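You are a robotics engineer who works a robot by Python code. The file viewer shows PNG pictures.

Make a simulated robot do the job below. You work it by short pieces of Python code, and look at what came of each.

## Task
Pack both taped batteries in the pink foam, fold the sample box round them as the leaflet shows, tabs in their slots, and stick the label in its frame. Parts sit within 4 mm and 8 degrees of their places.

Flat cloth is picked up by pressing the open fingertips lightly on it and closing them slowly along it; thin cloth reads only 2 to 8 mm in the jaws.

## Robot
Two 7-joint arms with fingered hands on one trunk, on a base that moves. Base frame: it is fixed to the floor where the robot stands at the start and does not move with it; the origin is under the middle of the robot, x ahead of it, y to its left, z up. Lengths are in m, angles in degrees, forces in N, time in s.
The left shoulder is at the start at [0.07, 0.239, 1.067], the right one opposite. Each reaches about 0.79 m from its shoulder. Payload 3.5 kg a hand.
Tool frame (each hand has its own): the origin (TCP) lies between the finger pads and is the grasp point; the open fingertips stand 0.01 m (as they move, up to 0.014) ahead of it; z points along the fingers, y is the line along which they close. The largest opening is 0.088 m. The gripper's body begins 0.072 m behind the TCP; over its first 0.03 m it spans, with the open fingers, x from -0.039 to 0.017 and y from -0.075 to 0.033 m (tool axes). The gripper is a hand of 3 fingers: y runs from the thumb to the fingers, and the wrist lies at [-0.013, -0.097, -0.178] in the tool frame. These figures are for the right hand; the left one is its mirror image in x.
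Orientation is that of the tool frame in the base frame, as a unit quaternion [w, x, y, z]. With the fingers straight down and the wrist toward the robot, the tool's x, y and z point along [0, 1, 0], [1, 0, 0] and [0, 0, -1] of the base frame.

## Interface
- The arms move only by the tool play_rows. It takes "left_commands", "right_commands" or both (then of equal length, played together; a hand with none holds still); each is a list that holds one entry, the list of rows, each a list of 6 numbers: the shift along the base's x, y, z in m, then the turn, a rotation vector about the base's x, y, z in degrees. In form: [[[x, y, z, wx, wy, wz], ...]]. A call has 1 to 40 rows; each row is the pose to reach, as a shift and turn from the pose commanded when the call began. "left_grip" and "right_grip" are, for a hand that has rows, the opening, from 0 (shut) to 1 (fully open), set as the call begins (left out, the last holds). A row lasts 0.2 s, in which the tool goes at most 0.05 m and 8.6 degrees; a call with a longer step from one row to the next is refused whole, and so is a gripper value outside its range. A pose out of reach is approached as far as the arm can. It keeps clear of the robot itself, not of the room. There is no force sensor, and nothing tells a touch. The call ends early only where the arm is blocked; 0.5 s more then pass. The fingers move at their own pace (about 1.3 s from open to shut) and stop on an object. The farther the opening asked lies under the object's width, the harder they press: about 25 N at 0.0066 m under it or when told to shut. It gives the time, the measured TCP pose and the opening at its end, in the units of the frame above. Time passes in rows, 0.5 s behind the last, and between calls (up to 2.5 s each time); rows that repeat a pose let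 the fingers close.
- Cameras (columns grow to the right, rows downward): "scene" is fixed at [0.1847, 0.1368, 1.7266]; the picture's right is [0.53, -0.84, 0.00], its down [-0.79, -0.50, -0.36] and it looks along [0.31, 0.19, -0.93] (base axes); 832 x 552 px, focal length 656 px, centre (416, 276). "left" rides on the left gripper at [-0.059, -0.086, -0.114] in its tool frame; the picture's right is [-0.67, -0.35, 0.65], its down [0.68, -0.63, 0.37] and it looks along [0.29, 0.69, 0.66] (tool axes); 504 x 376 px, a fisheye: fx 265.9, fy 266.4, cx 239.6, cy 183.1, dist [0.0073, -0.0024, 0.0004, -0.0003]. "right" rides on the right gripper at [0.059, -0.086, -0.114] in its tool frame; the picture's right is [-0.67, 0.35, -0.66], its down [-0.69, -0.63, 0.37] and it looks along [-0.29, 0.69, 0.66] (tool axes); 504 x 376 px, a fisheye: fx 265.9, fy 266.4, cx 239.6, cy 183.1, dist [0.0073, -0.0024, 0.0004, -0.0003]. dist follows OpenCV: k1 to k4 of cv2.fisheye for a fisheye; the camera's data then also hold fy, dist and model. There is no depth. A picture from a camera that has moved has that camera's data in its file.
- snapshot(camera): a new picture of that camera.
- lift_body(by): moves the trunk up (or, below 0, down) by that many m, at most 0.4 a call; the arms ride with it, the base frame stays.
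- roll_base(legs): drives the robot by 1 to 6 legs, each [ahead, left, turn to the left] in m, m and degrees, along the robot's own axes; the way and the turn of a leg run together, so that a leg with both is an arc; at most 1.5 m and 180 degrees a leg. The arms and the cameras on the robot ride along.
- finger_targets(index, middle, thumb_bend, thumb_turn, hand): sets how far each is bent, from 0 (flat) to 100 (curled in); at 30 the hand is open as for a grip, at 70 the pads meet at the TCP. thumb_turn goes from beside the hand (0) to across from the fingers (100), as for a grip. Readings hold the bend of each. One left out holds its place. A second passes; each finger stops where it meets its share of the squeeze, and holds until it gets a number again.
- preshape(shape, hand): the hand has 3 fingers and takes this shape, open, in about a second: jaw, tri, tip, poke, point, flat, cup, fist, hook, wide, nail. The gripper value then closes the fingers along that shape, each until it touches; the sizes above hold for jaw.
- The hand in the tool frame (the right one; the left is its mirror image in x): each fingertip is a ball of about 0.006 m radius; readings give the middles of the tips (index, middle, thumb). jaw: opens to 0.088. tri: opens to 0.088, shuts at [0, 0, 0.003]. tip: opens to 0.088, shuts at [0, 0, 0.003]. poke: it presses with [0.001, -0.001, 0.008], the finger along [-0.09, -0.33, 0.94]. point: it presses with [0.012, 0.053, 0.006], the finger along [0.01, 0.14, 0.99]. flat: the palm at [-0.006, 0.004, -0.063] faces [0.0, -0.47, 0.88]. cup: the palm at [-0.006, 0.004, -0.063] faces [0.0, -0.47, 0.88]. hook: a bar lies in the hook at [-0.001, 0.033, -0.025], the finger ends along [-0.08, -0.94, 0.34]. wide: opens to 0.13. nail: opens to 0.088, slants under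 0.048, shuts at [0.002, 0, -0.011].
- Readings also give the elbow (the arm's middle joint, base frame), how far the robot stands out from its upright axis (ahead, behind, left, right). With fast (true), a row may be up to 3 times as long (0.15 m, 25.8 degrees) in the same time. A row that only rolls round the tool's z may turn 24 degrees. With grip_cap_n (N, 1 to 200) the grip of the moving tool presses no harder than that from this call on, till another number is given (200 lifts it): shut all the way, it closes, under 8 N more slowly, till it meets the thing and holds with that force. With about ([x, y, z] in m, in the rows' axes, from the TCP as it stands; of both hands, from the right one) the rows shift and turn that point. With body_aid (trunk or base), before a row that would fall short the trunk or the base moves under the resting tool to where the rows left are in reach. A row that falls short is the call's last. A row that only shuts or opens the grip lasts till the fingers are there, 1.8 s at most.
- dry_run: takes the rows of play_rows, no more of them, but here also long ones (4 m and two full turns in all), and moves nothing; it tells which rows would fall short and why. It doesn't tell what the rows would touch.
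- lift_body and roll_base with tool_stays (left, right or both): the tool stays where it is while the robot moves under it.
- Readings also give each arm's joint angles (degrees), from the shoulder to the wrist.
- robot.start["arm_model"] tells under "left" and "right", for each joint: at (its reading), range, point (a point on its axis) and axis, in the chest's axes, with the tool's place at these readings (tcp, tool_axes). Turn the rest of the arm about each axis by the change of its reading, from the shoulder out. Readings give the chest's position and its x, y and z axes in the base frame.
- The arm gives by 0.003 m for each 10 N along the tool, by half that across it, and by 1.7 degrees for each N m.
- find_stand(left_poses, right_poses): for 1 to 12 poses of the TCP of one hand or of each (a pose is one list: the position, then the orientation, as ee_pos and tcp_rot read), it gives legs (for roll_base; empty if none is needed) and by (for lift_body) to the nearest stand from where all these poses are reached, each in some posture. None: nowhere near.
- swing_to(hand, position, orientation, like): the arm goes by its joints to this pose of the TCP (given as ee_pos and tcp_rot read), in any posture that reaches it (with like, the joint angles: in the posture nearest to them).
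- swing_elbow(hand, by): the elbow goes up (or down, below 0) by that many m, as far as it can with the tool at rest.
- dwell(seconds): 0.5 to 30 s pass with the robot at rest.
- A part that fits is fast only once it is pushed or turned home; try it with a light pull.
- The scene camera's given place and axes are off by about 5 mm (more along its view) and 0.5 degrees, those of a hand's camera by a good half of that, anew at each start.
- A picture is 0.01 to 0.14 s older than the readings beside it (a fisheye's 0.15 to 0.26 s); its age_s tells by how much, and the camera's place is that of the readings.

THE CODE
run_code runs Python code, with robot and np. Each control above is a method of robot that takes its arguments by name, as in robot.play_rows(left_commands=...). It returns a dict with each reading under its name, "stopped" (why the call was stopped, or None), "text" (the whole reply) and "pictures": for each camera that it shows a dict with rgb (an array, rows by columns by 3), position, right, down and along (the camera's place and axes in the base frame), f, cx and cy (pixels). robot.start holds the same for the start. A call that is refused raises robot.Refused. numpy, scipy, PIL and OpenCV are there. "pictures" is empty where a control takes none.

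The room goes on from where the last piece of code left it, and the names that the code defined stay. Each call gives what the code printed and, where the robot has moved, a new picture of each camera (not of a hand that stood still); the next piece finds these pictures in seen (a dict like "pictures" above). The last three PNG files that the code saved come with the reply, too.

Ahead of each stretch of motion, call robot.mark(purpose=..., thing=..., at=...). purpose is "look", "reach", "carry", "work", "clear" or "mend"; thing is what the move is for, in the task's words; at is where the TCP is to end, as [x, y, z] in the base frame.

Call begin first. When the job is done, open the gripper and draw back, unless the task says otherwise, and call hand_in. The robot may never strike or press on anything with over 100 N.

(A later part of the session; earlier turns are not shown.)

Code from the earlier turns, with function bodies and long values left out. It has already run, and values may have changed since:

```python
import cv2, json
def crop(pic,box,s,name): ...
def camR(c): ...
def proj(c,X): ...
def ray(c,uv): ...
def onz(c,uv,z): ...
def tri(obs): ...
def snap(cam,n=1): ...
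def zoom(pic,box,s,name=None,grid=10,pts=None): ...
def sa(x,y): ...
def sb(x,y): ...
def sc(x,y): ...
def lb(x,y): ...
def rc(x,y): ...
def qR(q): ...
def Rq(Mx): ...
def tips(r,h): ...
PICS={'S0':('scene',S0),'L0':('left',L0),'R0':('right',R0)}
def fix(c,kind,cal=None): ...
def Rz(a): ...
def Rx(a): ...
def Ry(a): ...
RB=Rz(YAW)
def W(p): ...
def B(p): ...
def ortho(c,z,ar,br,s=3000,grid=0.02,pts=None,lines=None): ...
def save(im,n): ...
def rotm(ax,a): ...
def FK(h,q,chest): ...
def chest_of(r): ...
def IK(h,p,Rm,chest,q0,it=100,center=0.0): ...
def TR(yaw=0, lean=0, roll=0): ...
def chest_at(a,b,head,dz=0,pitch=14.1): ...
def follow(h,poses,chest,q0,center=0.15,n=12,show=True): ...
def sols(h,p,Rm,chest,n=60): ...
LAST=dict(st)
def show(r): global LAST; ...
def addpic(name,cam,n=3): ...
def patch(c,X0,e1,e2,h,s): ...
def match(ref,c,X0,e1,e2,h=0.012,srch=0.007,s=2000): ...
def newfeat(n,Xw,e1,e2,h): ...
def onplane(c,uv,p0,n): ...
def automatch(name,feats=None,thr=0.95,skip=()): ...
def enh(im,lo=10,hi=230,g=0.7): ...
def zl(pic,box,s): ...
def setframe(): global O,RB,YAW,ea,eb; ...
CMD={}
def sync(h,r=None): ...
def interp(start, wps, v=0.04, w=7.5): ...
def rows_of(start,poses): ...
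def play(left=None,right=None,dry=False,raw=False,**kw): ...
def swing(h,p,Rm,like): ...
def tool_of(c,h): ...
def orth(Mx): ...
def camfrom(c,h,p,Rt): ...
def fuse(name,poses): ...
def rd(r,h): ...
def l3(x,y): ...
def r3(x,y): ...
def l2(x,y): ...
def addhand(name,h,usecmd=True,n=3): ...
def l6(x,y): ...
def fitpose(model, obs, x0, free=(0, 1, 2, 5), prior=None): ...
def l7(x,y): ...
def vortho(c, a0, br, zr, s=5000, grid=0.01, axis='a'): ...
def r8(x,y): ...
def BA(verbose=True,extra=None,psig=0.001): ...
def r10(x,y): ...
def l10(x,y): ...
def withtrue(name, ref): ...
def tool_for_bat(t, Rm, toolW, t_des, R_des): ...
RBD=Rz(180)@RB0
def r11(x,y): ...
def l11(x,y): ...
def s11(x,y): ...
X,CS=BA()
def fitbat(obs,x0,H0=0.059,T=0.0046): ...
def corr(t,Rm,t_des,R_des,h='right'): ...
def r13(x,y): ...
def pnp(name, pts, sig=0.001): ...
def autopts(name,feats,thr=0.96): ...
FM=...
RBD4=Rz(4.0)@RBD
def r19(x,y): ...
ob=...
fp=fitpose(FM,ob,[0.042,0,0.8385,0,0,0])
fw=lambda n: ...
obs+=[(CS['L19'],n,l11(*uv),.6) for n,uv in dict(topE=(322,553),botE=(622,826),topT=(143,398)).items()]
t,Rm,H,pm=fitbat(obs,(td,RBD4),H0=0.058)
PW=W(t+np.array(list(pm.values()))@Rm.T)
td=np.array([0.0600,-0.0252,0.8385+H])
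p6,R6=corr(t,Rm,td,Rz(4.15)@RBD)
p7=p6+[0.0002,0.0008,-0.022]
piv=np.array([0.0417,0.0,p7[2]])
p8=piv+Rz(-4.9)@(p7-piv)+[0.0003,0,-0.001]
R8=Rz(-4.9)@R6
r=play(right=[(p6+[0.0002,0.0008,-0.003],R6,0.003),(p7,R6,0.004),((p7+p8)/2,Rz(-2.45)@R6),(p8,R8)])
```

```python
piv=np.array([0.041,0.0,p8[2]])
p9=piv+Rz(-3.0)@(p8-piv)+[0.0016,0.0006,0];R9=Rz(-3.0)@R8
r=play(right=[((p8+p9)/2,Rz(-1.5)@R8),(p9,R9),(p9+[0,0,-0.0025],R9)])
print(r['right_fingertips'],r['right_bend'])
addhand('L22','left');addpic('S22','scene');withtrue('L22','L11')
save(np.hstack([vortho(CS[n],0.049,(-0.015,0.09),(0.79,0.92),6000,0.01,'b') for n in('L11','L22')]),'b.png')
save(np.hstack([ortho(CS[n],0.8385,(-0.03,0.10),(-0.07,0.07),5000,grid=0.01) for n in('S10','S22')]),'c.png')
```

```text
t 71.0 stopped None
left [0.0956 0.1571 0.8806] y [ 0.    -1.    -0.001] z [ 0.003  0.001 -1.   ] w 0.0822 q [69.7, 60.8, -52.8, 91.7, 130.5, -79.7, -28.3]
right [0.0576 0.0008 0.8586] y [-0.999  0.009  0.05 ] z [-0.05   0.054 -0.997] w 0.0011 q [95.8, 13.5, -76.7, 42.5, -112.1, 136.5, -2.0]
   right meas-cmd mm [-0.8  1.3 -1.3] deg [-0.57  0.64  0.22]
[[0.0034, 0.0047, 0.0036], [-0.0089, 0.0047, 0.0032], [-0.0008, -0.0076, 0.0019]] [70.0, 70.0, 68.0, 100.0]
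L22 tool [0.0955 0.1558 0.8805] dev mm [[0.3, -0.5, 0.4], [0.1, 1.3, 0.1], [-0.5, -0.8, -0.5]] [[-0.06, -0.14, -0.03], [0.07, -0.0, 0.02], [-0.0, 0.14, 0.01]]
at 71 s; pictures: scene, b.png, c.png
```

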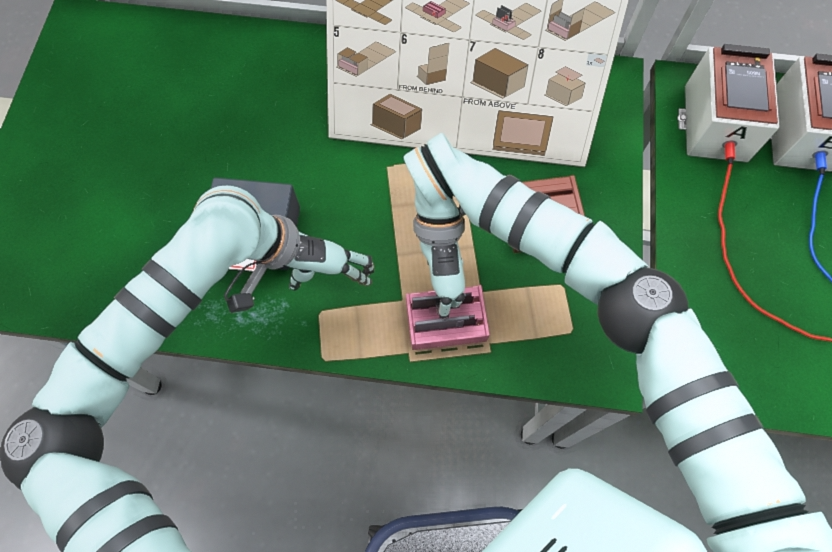

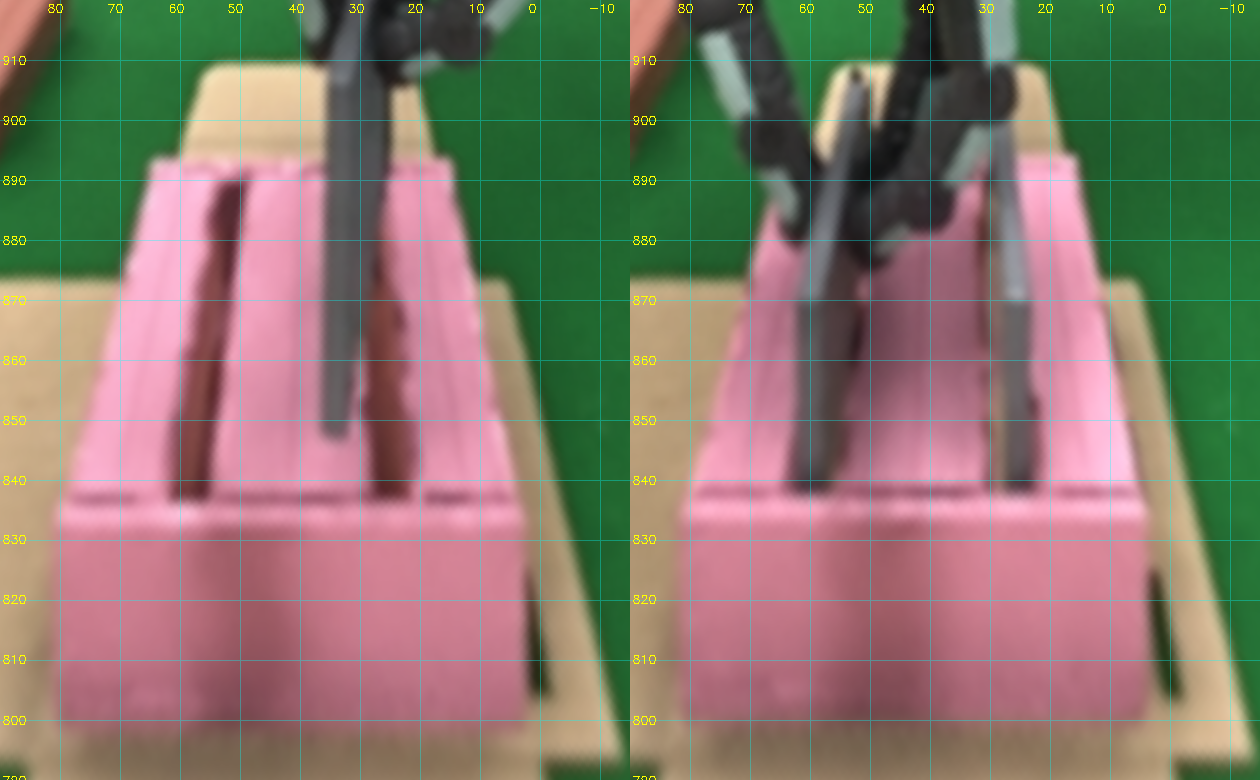

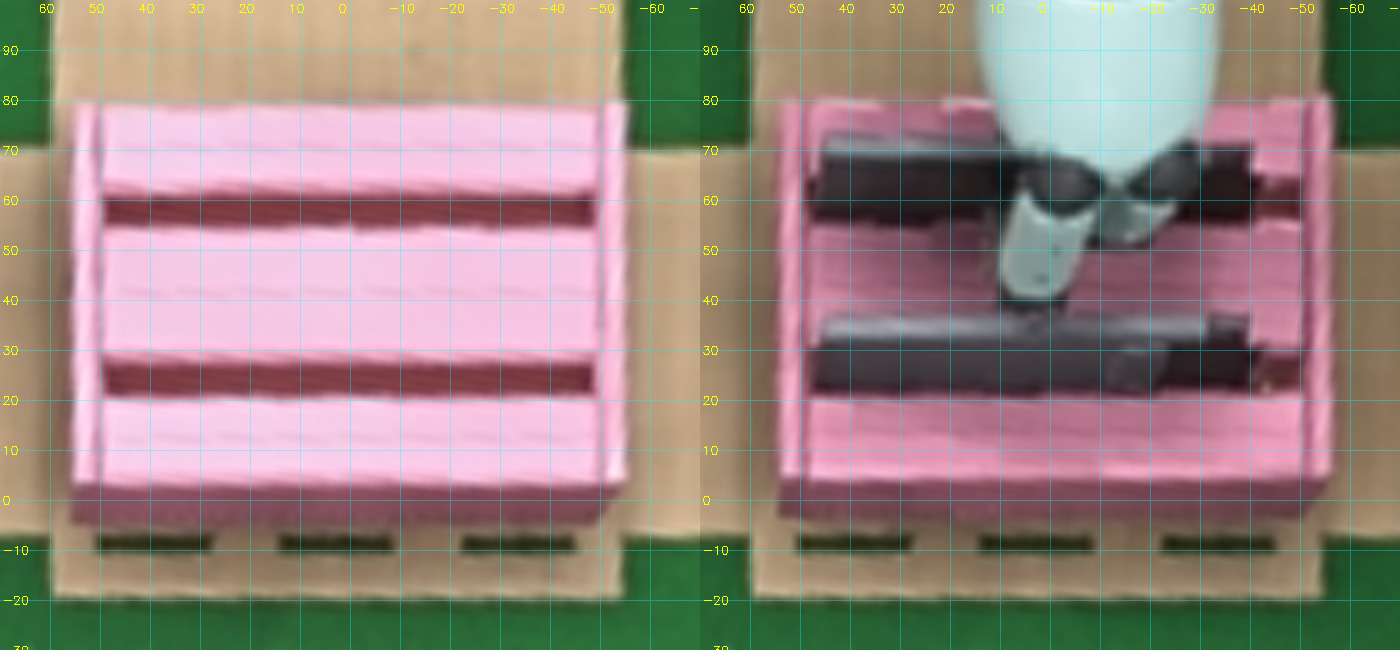

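```python
c=B(CMD['right'][0])
robot.mark(purpose='clear',thing='second taped battery',at=W(c+[0,0,0.045]).tolist())
r=play(right=[(c,None),(c,None),(c,None),(c+[0,0,0.004],None),(c+[0,0,0.045],None,0.012)],right_grip=0.15)
robot.mark(purpose='reach',thing='side walls of the sample box',at=W([0.042,0.19,0.82]).tolist())
r=robot.preshape(shape='nail',hand='left');show(r);print(r['left_fingertips'],r['left_bend'])
addhand('L23','left');addpic('S23','scene');withtrue('L23','L11')
save(np.hstack([vortho(CS[n],0.049,(-0.015,0.09),(0.79,0.92),6000,0.01,'b') for n in('L22','L23')]),'b.png')
save(np.hstack([ortho(CS[n],0.8385,(-0.03,0.10),(-0.07,0.07),5000,grid=0.01) for n in('S22','S23')]),'c.png')
```

```text
t 73.9 stopped None
left [0.0955 0.157  0.8806] y [ 0.    -1.    -0.001] z [ 0.003  0.001 -1.   ] w 0.0822 q [69.7, 60.8, -52.8, 91.7, 130.5, -79.7, -28.3]
right [ 0.0574 -0.0001  0.902 ] y [-0.999  0.009  0.05 ] z [-0.05   0.054 -0.997] w 0.0114 q [100.0, 16.3, -76.6, 45.8, -110.5, 140.3, -1.4]
   right meas-cmd mm [-1.   0.4 -2.9] deg [-0.57  0.64  0.22]
t 74.8 stopped None
left [0.0956 0.1571 0.8807] y [ 0.    -1.    -0.001] z [ 0.003  0.001 -1.   ] w 0.0806 q [69.7, 60.8, -52.8, 91.7, 130.5, -79.7, -28.3]
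right [0.0567 0.0017 0.9041] y [-0.999  0.009  0.05 ] z [-0.05   0.054 -0.997] w 0.0114 q [100.1, 16.2, -76.7, 45.6, -110.5, 140.4, -1.5]
[[-0.0004, 0.0482, 0.0014], [0.0071, -0.0017, -0.0376], [0.0003, -0.0497, 0.0007]] [31.0, 91.0, 35.0, 97.0]
L23 tool [0.0955 0.1558 0.8806] dev mm [[0.3, -0.5, 0.4], [0.1, 1.3, 0.1], [-0.5, -0.8, -0.6]] [[-0.06, -0.14, -0.03], [0.06, -0.0, 0.02], [-0.01, 0.15, 0.01]]
at 75 s; pictures: scene, right, b.png, c.png
```

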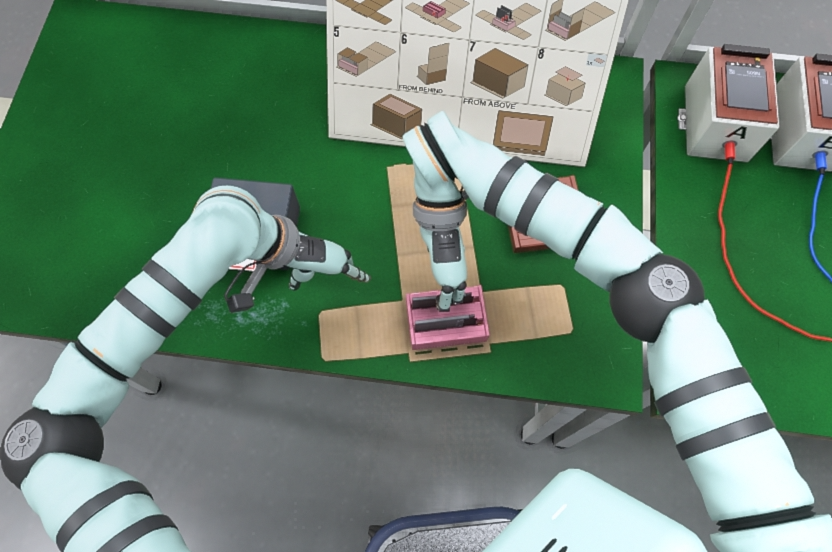

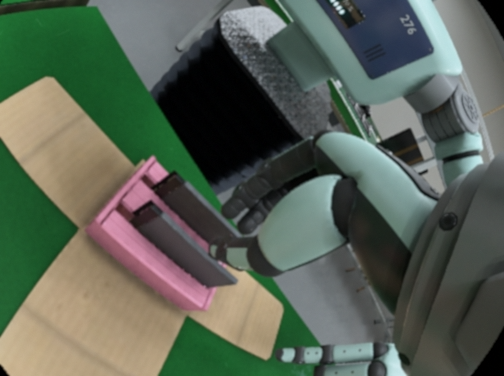

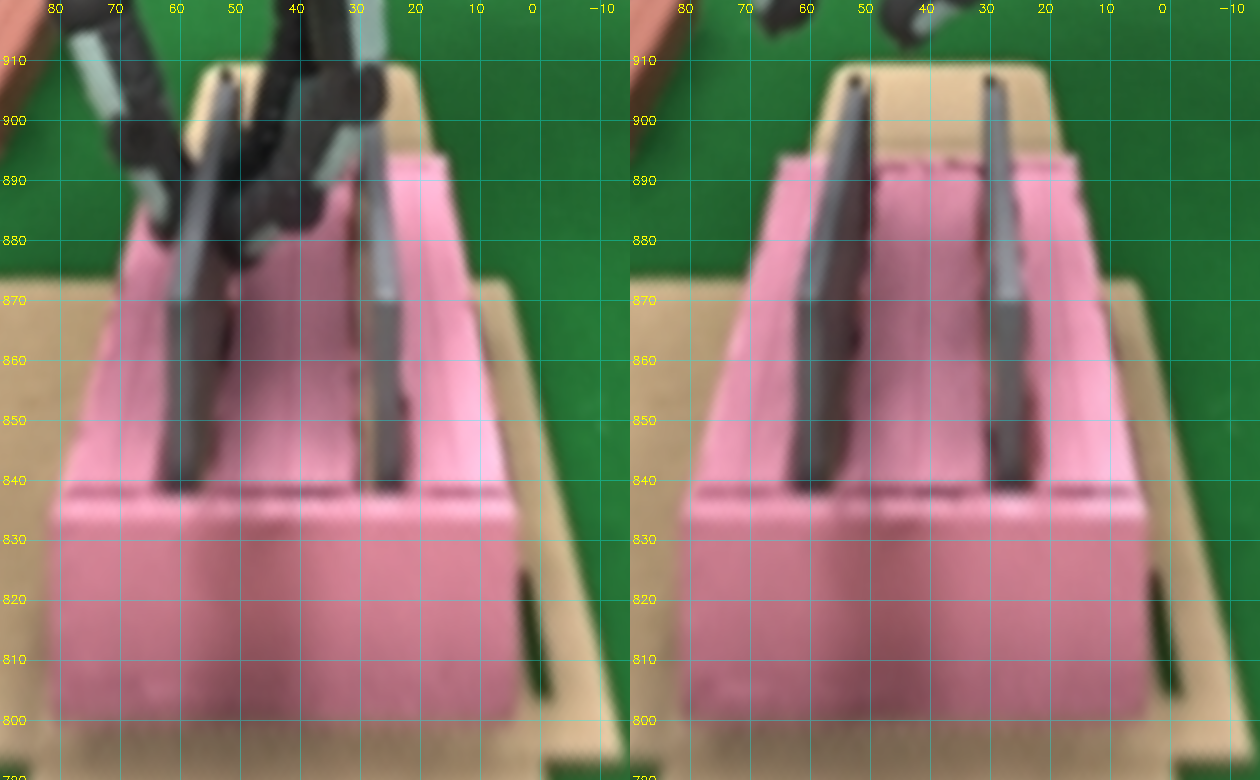

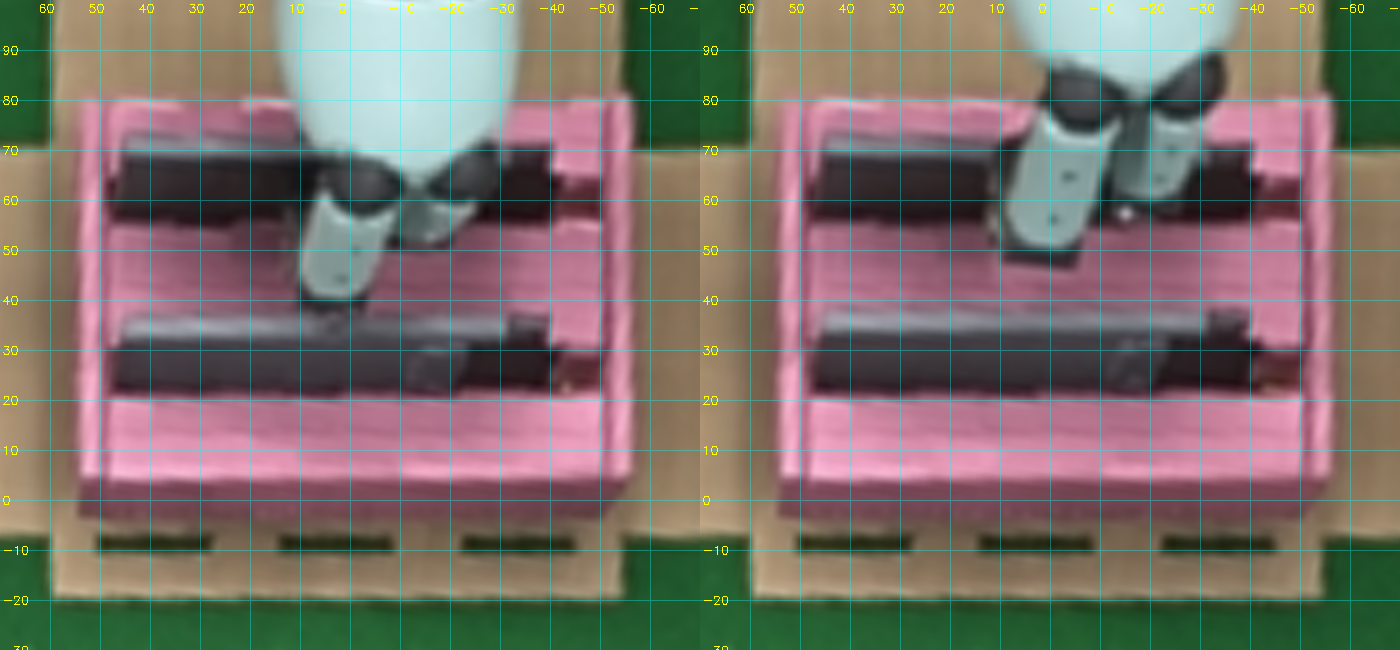

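```python
r=robot.preshape(shape='nail',hand='right');show(r)
r=play(left=[(B(CMD['left'][0]),None)],right=[(B(CMD['right'][0]),None)],left_grip=0.42,right_grip=0.42)
for h in('left','right'): print(r[h+'_fingertips'],r[h+'_bend'])
addhand('L24','left',n=6);withtrue('L24','L11');addhand('R24','right',n=6);addpic('S24','scene')
def toolview(c,tool,x0=0.0,yr=(-0.08,0.08),zr=(-0.10,0.02),s=8000,pts=None,grid=0.01):
    p,Rt=tool;z=np.arange(zr[0],zr[1],1/s);y=np.arange(yr[0],yr[1],1/s);Z,Y=np.meshgrid(z,y,indexing='ij')
    uv=proj(c,p+np.stack([np.full_like(Z,x0),Y,Z],-1)@Rt.T).astype(np.float32);im=enh(cv2.remap(c['rgb'],uv[...,0],uv[...,1],cv2.INTER_CUBIC),0,255,0.6);ov=im.copy()
    for v in np.arange(np.ceil(zr[0]/grid),zr[1]/grid)*grid:
        k=int(round((v-zr[0])*s));cv2.line(ov,(0,k),(im.shape[1],k),(0,255,255),1);cv2.putText(im,'%d'%round(v*1000),(2,k+4),0,0.45,(255,0,0),1);cv2.putText(ov,'%d'%round(v*1000),(2,k+4),0,0.45,(255,0,0),1)
    for v in np.arange(np.ceil(yr[0]/grid),yr[1]/grid)*grid:
        k=int(round((v-yr[0])*s));cv2.line(ov,(k,0),(k,im.shape[0]),(0,255,255),1);cv2.putText(im,'%d'%round(v*1000),(k-10,12),0,0.45,(255,0,0),1);cv2.putText(ov,'%d'%round(v*1000),(k-10,12),0,0.45,(255,0,0),1)
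    im=cv2.addWeighted(ov,0.3,im,0.7,0)
    for q in (pts or []): cv2.circle(im,(int((q[1]-yr[0])*s),int((q[2]-zr[0])*s)),int(0.006*s),(255,0,0),1)
    return im
save(toolview(CS['L24'],PICS['R24'][1]['tool'],pts=r['right_fingertips']),'a.png')
zoom(CS['L24'],(150,150,300,320),7,'b.png')
```

```text
t 77.9 stopped None
left [0.0957 0.1571 0.8807] y [ 0.    -1.    -0.001] z [ 0.003  0.001 -1.   ] w 0.0805 q [69.7, 60.8, -52.8, 91.7, 130.5, -79.7, -28.3]
right [0.0567 0.0017 0.9041] y [-0.999  0.009  0.05 ] z [-0.05   0.054 -0.997] w 0.0768 q [100.1, 16.2, -76.7, 45.6, -110.5, 140.4, -1.5]
t 80.2 stopped None
left [0.0945 0.1554 0.8799] y [ 0.    -1.    -0.001] z [ 0.003  0.001 -1.   ] w 0.0375 q [69.8, 60.7, -52.9, 91.7, 130.4, -79.7, -28.2]
right [0.0567 0.0017 0.9041] y [-0.999  0.009  0.05 ] z [-0.05   0.054 -0.997] w 0.0373 q [100.1, 16.2, -76.7, 45.6, -110.5, 140.4, -1.5]
   left meas-cmd mm [-0.5  0.4 -0.1] deg [ 0.07 -0.15  0.01]
   right meas-cmd mm [-1.7  2.2 -0.8] deg [-0.57  0.64  0.22]
[[-0.0005, 0.0243, -0.0106], [0.0073, -0.0025, -0.0394], [0.0001, -0.0246, -0.0121]] [62.0, 93.0, 41.0, 100.0]
[[0.001, 0.0255, -0.0119], [-0.0088, -0.002, -0.0388], [0.0003, -0.0251, -0.0105]] [61.0, 93.0, 41.0, 100.0]
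L24 tool [0.0954 0.1551 0.8806] dev mm [[1.4, -0.2, 1.2], [-0.9, 0.3, -0.7], [-0.4, -0.1, -0.6]] [[-0.01, -0.11, 0.01], [0.04, -0.02, -0.0], [-0.03, 0.13, -0.01]]
R24 tool [0.0572 0.0011 0.904 ] dev mm [[-0.7, 1.0, -1.0], [-0.5, 0.6, 0.1], [1.2, -1.6, 0.9]] [[0.01, 0.19, 0.09], [-0.29, 0.23, 0.07], [0.28, -0.41, -0.15]]
at 80 s; pictures: scene, right, left, a.png, b.png
```

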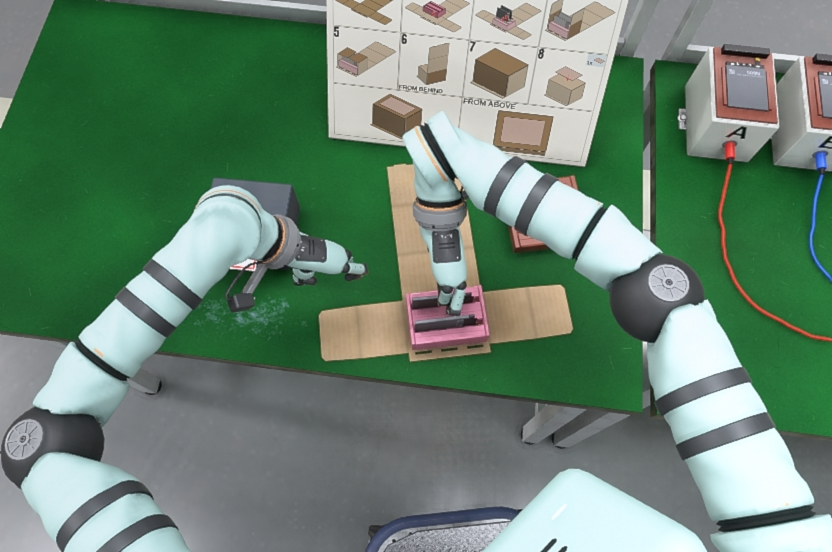

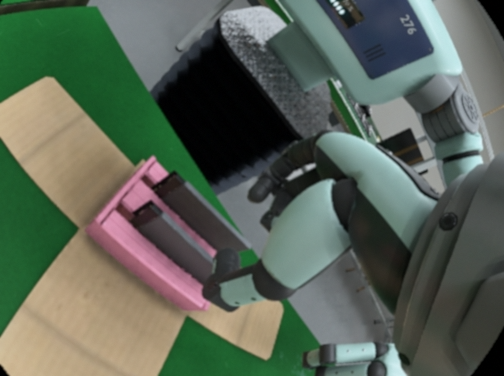

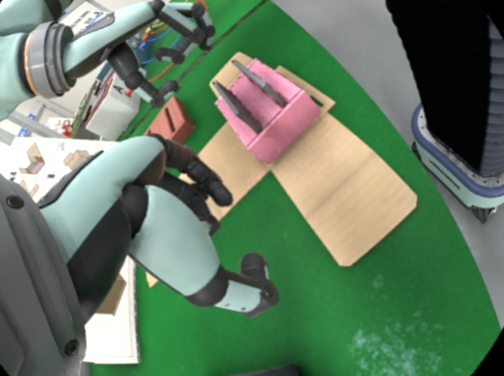

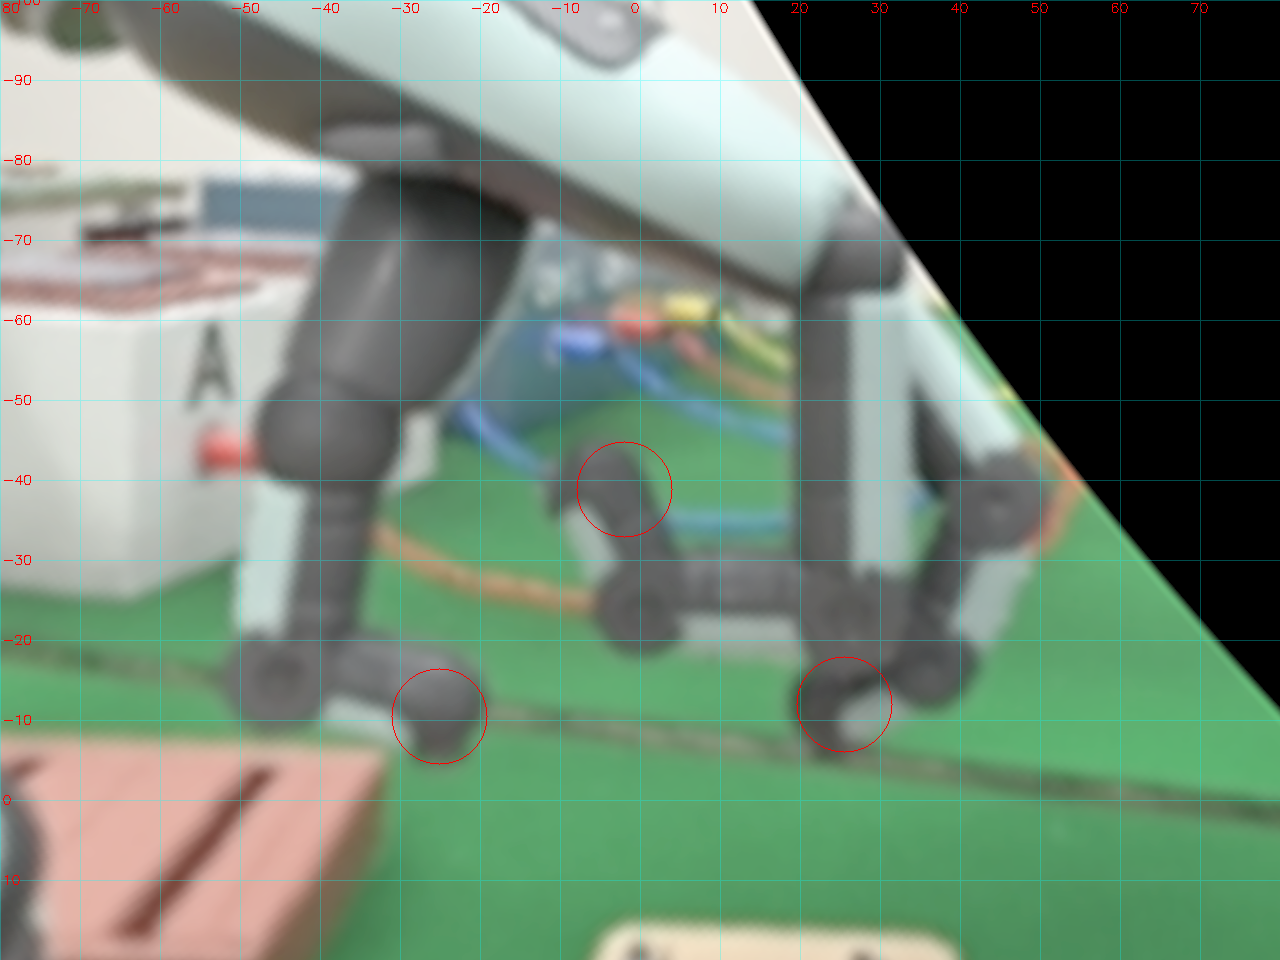

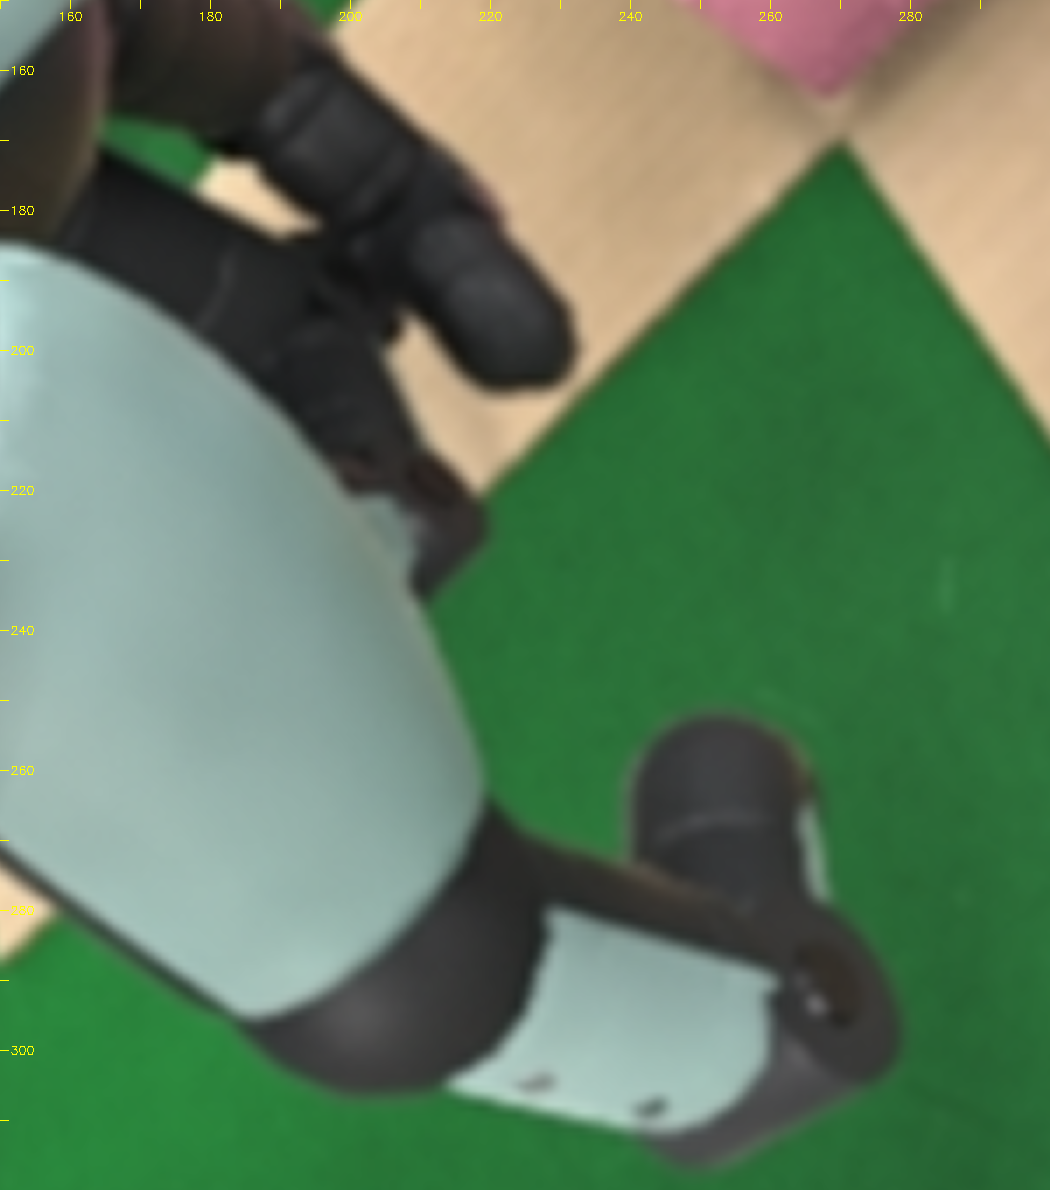

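```python
robot.mark(purpose='reach',thing='side walls of the sample box',at=W([0.042,0.173,0.80]).tolist())
Lp=[([0.07,0.165,0.87],TR(-90),0.008),([0.042,0.174,0.825],TR(-90,-3),0.008)]
Rp=[([0.052,-0.07,0.905],TR(-215)),([0.042,-0.16,0.87],TR(-260)),([0.042,-0.174,0.825],TR(90,-3),0.02)]
d=play(left=Lp,right=Rp,dry=True)
follow('right',[(W(w[0]),w[1]) for w in Rp],chest_of(LAST),LAST['right_joint angles'])
assert 'every row is in reach' in d['text']
r=play(left=Lp,right=Rp)
r=robot.finger_targets(index=92,hand='left');show(r);print(r['left_fingertips'],r['left_bend'])
addhand('L25','left');addhand('R25','right');addpic('S25','scene')
```

```text
14 rows every row is in reach
left fingertips at the last pose, as now bent (base frame): [[0.355, 0.362, 0.837], [0.344, 0.39, 0.864], [0.325, 0.401, 0.836]]
right fingertips at the last pose, as now bent (base frame): [[0.544, 0.13, 0.836], [0.569, 0.113, 0.862], [0.576, 0.092, 0.833]]
right [ 0.052 -0.07   0.905] [ 96.  41. -80.  74. -82. 104.  51.] err 0.0000 worst 0.0002 elbow [-0.06 -0.32  1.11] w [ 0.02 -0.27  1.11]
right [ 0.042 -0.16   0.87 ] [ 82.  66. -75.  99. -78.  69.  99.] err 0.0000 worst 0.0000 elbow [-0.13 -0.45  1.1 ] w [-0.05 -0.4   1.08]
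right [ 0.042 -0.174  0.825] [ 74.  68. -74. 100. -76.  57. 105.] err 0.0000 worst 0.0000 elbow [-0.15 -0.46  1.08] w [-0.07 -0.42  1.05]
t 84.1 stopped None
left [0.0422 0.1729 0.8249] y [ 0.001 -0.999  0.054] z [-0.002 -0.054 -0.999] w 0.0375 q [56.1, 65.9, -49.9, 101.9, 125.9, -69.9, -34.4]
right [ 0.0409 -0.1713  0.8238] y [0.002 0.999 0.053] z [-0.007  0.053 -0.999] w 0.0373 q [43.9, 45.3, -23.4, 99.2, -123.1, 99.1, 99.0]
   left meas-cmd mm [ 0.2 -1.1 -0.1] deg [-0.12  0.13  0.04]
   right meas-cmd mm [-1.1  2.7 -1.2] deg [ 0.05  0.38 -0.09]
t 86.1 stopped None
left [0.042  0.173  0.8257] y [ 0.001 -0.999  0.054] z [-0.002 -0.054 -0.999] w 0.0189 q [56.0, 66.1, -49.8, 101.9, 126.1, -70.0, -34.6]
right [ 0.0409 -0.1712  0.8239] y [0.002 0.999 0.053] z [-0.007  0.053 -0.999] w 0.0373 q [43.9, 45.3, -23.4, 99.2, -123.1, 99.1, 99.0]
[[-0.005, 0.0077, -0.018], [0.0073, -0.0025, -0.0394], [0.0001, -0.0246, -0.0121]] [77.0, 93.0, 41.0, 100.0]
L25 tool [0.0424 0.1734 0.8256] dev mm [[0.8, -0.2, 0.6], [-0.4, -0.4, 0.1], [-0.4, 0.6, -0.6]] [[-0.01, 0.05, -0.12], [-0.05, 0.04, 0.08], [0.06, -0.09, 0.04]]
R25 tool [ 0.0417 -0.1716  0.8243] dev mm [[0.5, 2.0, -0.2], [-0.8, 0.4, -0.4], [0.3, -2.4, 0.7]] [[0.14, 0.08, 0.02], [-0.05, 0.15, -0.05], [-0.1, -0.23, 0.04]]
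at 86 s; pictures: scene, right, left
```

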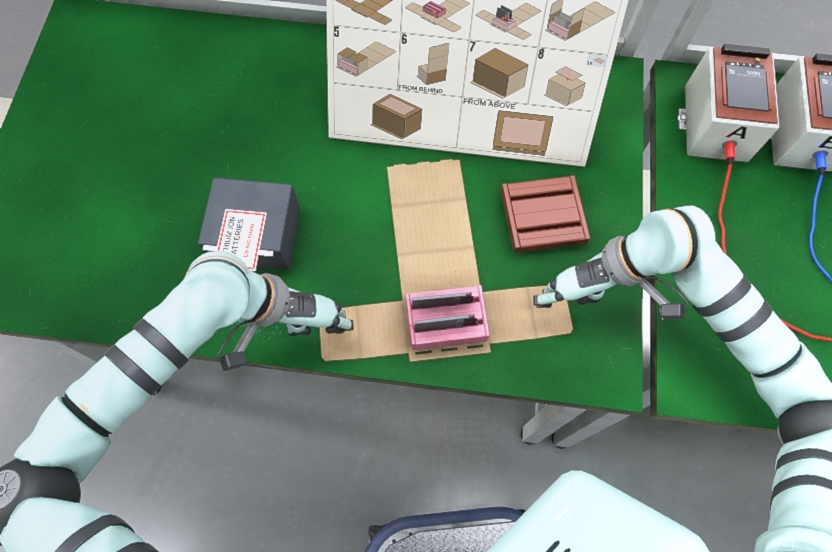

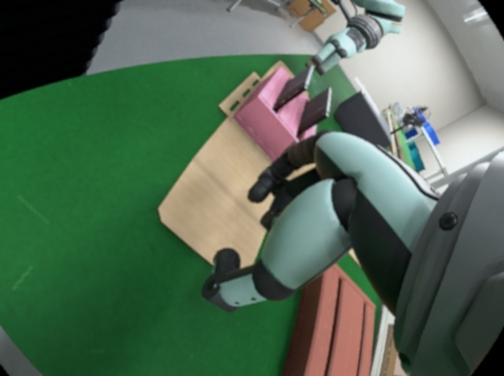

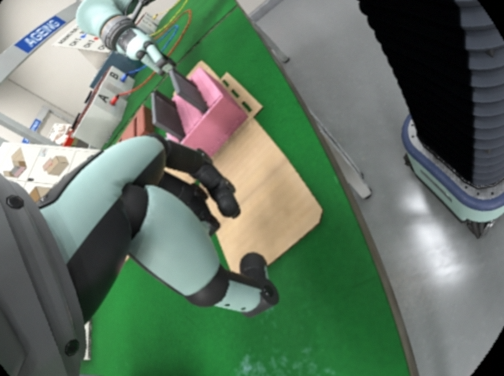

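```python
r=robot.finger_targets(index=92,hand='right');show(r)
for h in('left','right'): print(r[h+'_fingertips'],r[h+'_bend'],B(r[h+'_elbow']))
addhand('L26','left');addhand('R26','right')
automatch('L26',feats=['lipL','wLf','wRf']);automatch('R26',feats=['lipR','wRf','wLf'])
X,CS=BA(False)
for n in('L26','R26'): print(n,'true',B(CS[n]['true'][0]),'cmd',B(CMD[PICS[n][0]][0]))
print(B(X['slotM']),B(X['wLf']),B(X['wRf']))
save(np.hstack([ortho(CS['L26'],0.804,(-0.02,0.10),(0.12,0.24),5500,grid=0.01),ortho(CS['R26'],0.804,(-0.02,0.10),(-0.24,-0.12),5500,grid=0.01)]),'a.png')
save(np.hstack([ortho(CS['S23'],0.804,(-0.02,0.10),(0.12,0.24),5500,grid=0.01),ortho(CS['S23'],0.804,(-0.02,0.10),(-0.24,-0.12),5500,grid=0.01)]),'b.png')
```

```text
t 87.4 stopped None
left [0.042  0.1728 0.8255] y [ 0.001 -0.999  0.054] z [-0.002 -0.054 -0.999] w 0.0133 q [56.0, 66.0, -49.8, 101.9, 126.0, -70.0, -34.6]
right [ 0.0409 -0.1712  0.8239] y [0.002 0.999 0.053] z [-0.007  0.053 -0.999] w 0.0208 q [43.9, 45.3, -23.4, 99.2, -123.1, 99.1, 99.0]
[[-0.0056, -0.0012, -0.0262], [0.0073, -0.0025, -0.0394], [0.0001, -0.0246, -0.0121]] [84.0, 93.0, 41.0, 100.0] [-0.1686  0.4655  1.0239]
[[0.0065, 0.0097, -0.015], [-0.0088, -0.002, -0.0388], [0.0003, -0.0251, -0.0105]] [75.0, 93.0, 41.0, 100.0] [-0.1865 -0.4244  0.9241]
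L26 tool [0.0424 0.1733 0.8255] dev mm [[0.8, -0.2, 0.5], [-0.4, -0.5, 0.0], [-0.4, 0.7, -0.5]] [[-0.01, 0.05, -0.12], [-0.05, 0.04, 0.08], [0.06, -0.09, 0.04]]
R26 tool [ 0.0417 -0.1716  0.8243] dev mm [[0.5, 1.9, -0.2], [-0.8, 0.4, -0.4], [0.3, -2.4, 0.7]] [[0.15, 0.08, 0.02], [-0.05, 0.15, -0.05], [-0.1, -0.23, 0.04]]
L26 lipL(-0.5,0.7|0.99) wLf(0.1,-0.2|1.00) wRf(-0.3,1.7|0.96)
R26 lipR(-0.5,-1.4|0.99) wRf(-0.1,-1.2|1.00) wLf(0.2,2.8|0.95)
L26 true [0.0425 0.1735 0.8257] cmd [0.042 0.174 0.825]
R26 true [ 0.0417 -0.171   0.8243] cmd [ 0.042 -0.174  0.825]
[-0.0004 -0.0006  0.8038] [0.0081 0.1808 0.8039] [ 0.0072 -0.1814  0.8038]
at 87 s; pictures: scene, right, left, a.png, b.png
```

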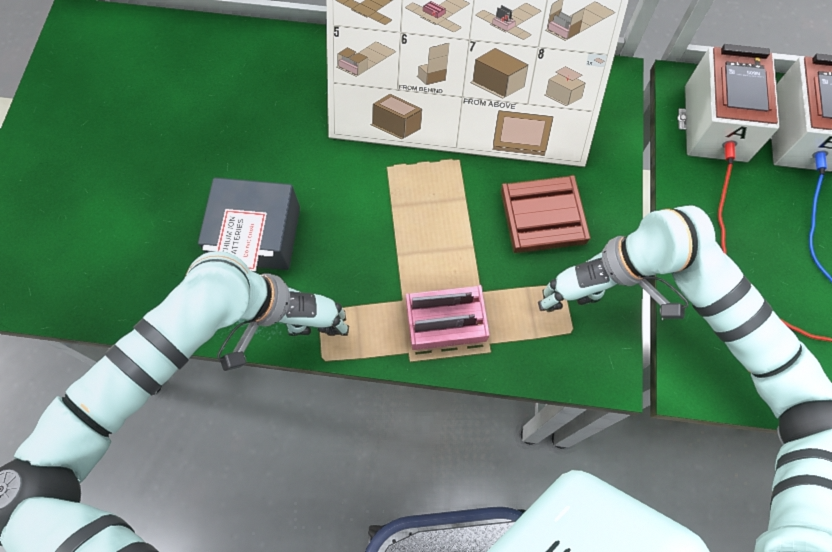

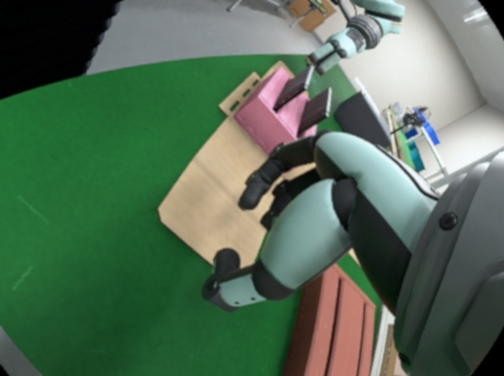

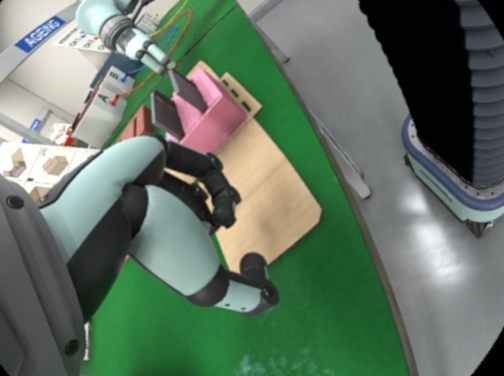

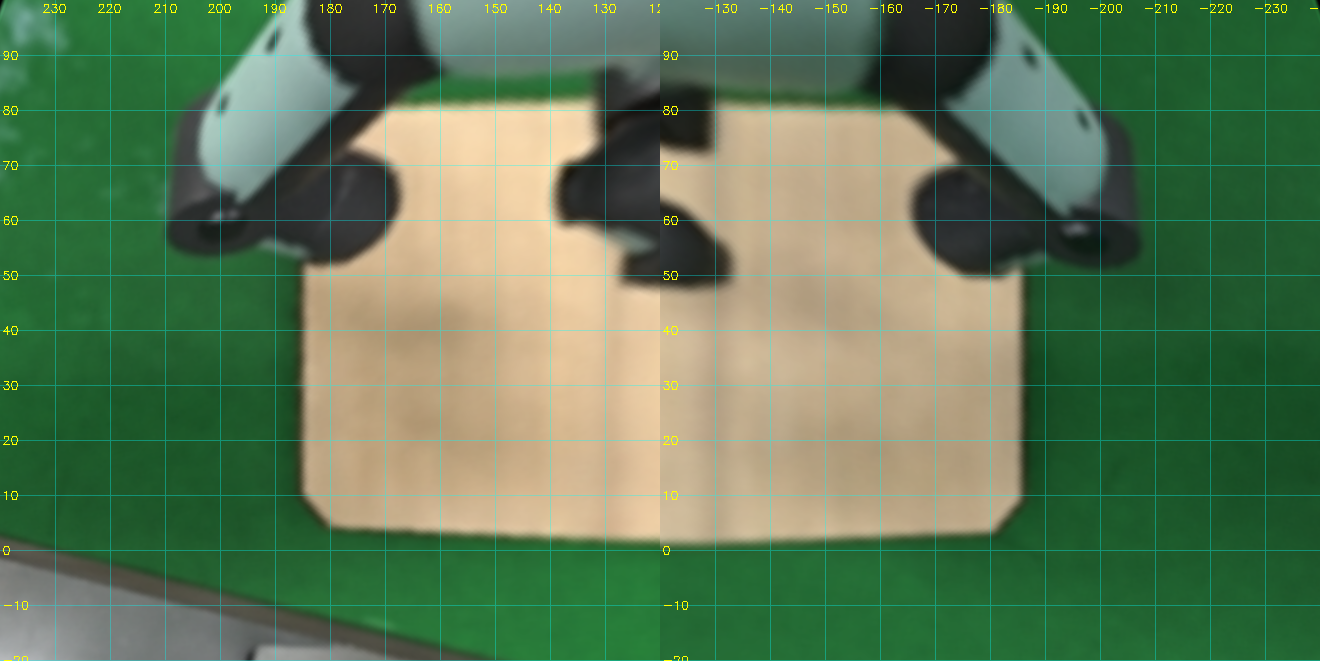

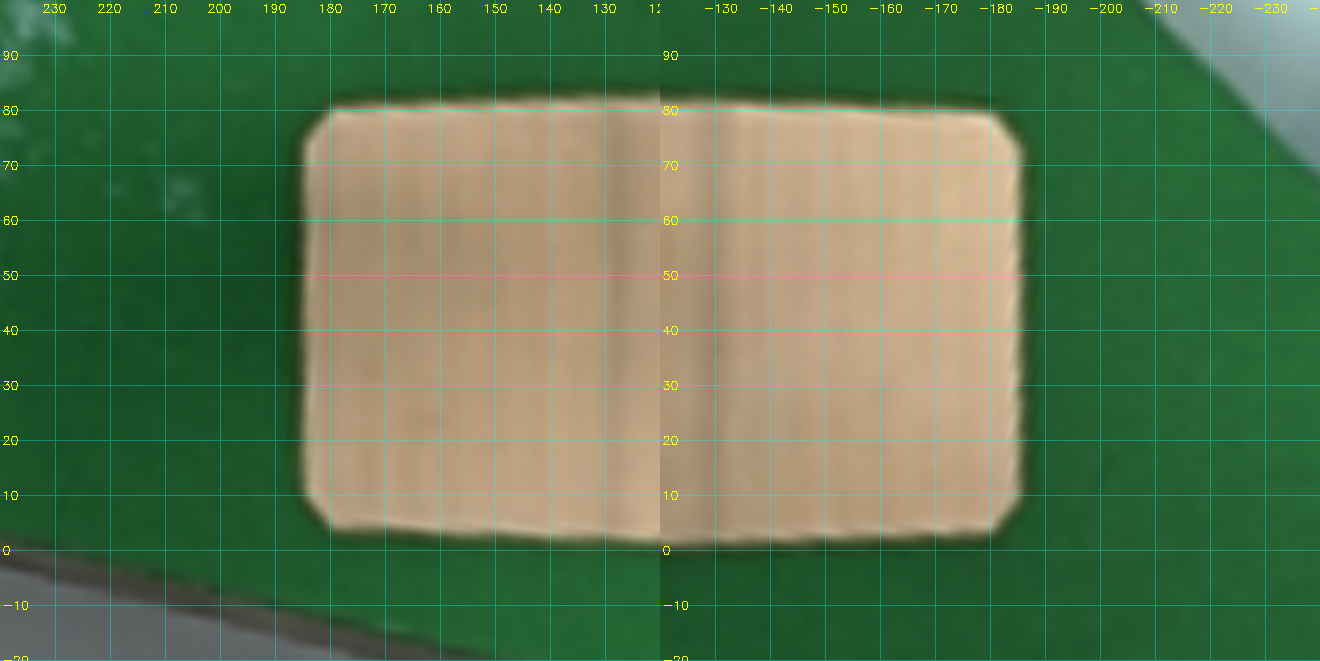

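```python
CMD['right']=(CMD['right'][0]+RB@np.array([-0.0003,0.0027,-0.0008]),CMD['right'][1])
TIP={'left':np.array(LAST['left_fingertips'][2]),'right':np.array(LAST['right_fingertips'][2])}
def at(tipdes,Rm,tip): return np.array(tipdes,float)-RB.T@Rm@np.array(tip)
RL,RR=TR(-90,-3),TR(90,-3)
def both(bl,br,z,zr=None,v=0.004,a=0.042):
    return [(at([a,bl,z],RL,TIP['left']),RL,v)],[(at([a,br,z if zr is None else zr],RR,TIP['right']),RR,v)]
l1_,r1_=both(0.197,-0.198,0.812,v=0.008);l2_,r2_=both(0.197,-0.198,0.8065,v=0.002)
r=play(left=l1_+l2_,right=r1_+r2_)
def tipsB(r,h): return B(tips(r,h))
for h in('left','right'): print(r[h+'_fingertips'],r[h+'_bend'],tipsB(r,h)[2])
addhand('L27','left');addhand('R27','right');addpic('S27','scene')
save(np.hstack([enh(zoom(CS['L27'],(215,215,305,325),8),0,255,0.7),enh(zoom(CS['R27'],(175,215,265,325),8),0,255,0.7)]),'a.png')
```

```text
t 89.1 stopped None
left [0.0417 0.1726 0.7964] y [ 0.003 -0.999  0.052] z [-0.003 -0.052 -0.999] w 0.0112 q [53.5, 63.5, -50.5, 99.6, 123.2, -68.2, -37.2]
right [ 0.0436 -0.1744  0.7966] y [0.002 0.999 0.053] z [-0.007  0.053 -0.999] w 0.0113 q [42.2, 44.1, -24.6, 96.7, -123.5, 96.5, 96.7]
   left meas-cmd mm [-0.2  0.8  0.7] deg [0.03 0.2  0.15]
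   right meas-cmd mm [ 1.3 -2.  -0.7] deg [ 0.05  0.38 -0.09]
[[-0.004, -0.0101, -0.0324], [0.0073, -0.0025, -0.0394], [0.0001, -0.0246, -0.0121]] [90.0, 93.0, 41.0, 100.0] [0.0418 0.1978 0.8072]
[[0.0053, -0.0058, -0.0295], [-0.0088, -0.002, -0.0388], [0.0003, -0.0251, -0.0105]] [87.0, 93.0, 41.0, 100.0] [ 0.0433 -0.2     0.8058]
L27 tool [0.0425 0.1718 0.797 ] dev mm [[1.5, -0.8, 1.8], [-0.8, 0.8, -0.6], [-0.6, -0.0, -1.3]] [[-0.07, 0.01, -0.02], [0.05, 0.1, 0.08], [0.02, -0.11, -0.06]]
R27 tool [ 0.0429 -0.1733  0.797 ] dev mm [[0.0, 0.2, 0.2], [0.6, -1.1, -0.4], [-0.6, 0.9, 0.3]] [[0.12, -0.01, -0.03], [-0.03, 0.19, -0.03], [-0.08, -0.19, 0.06]]
at 89 s; pictures: scene, right, left, a.png
```

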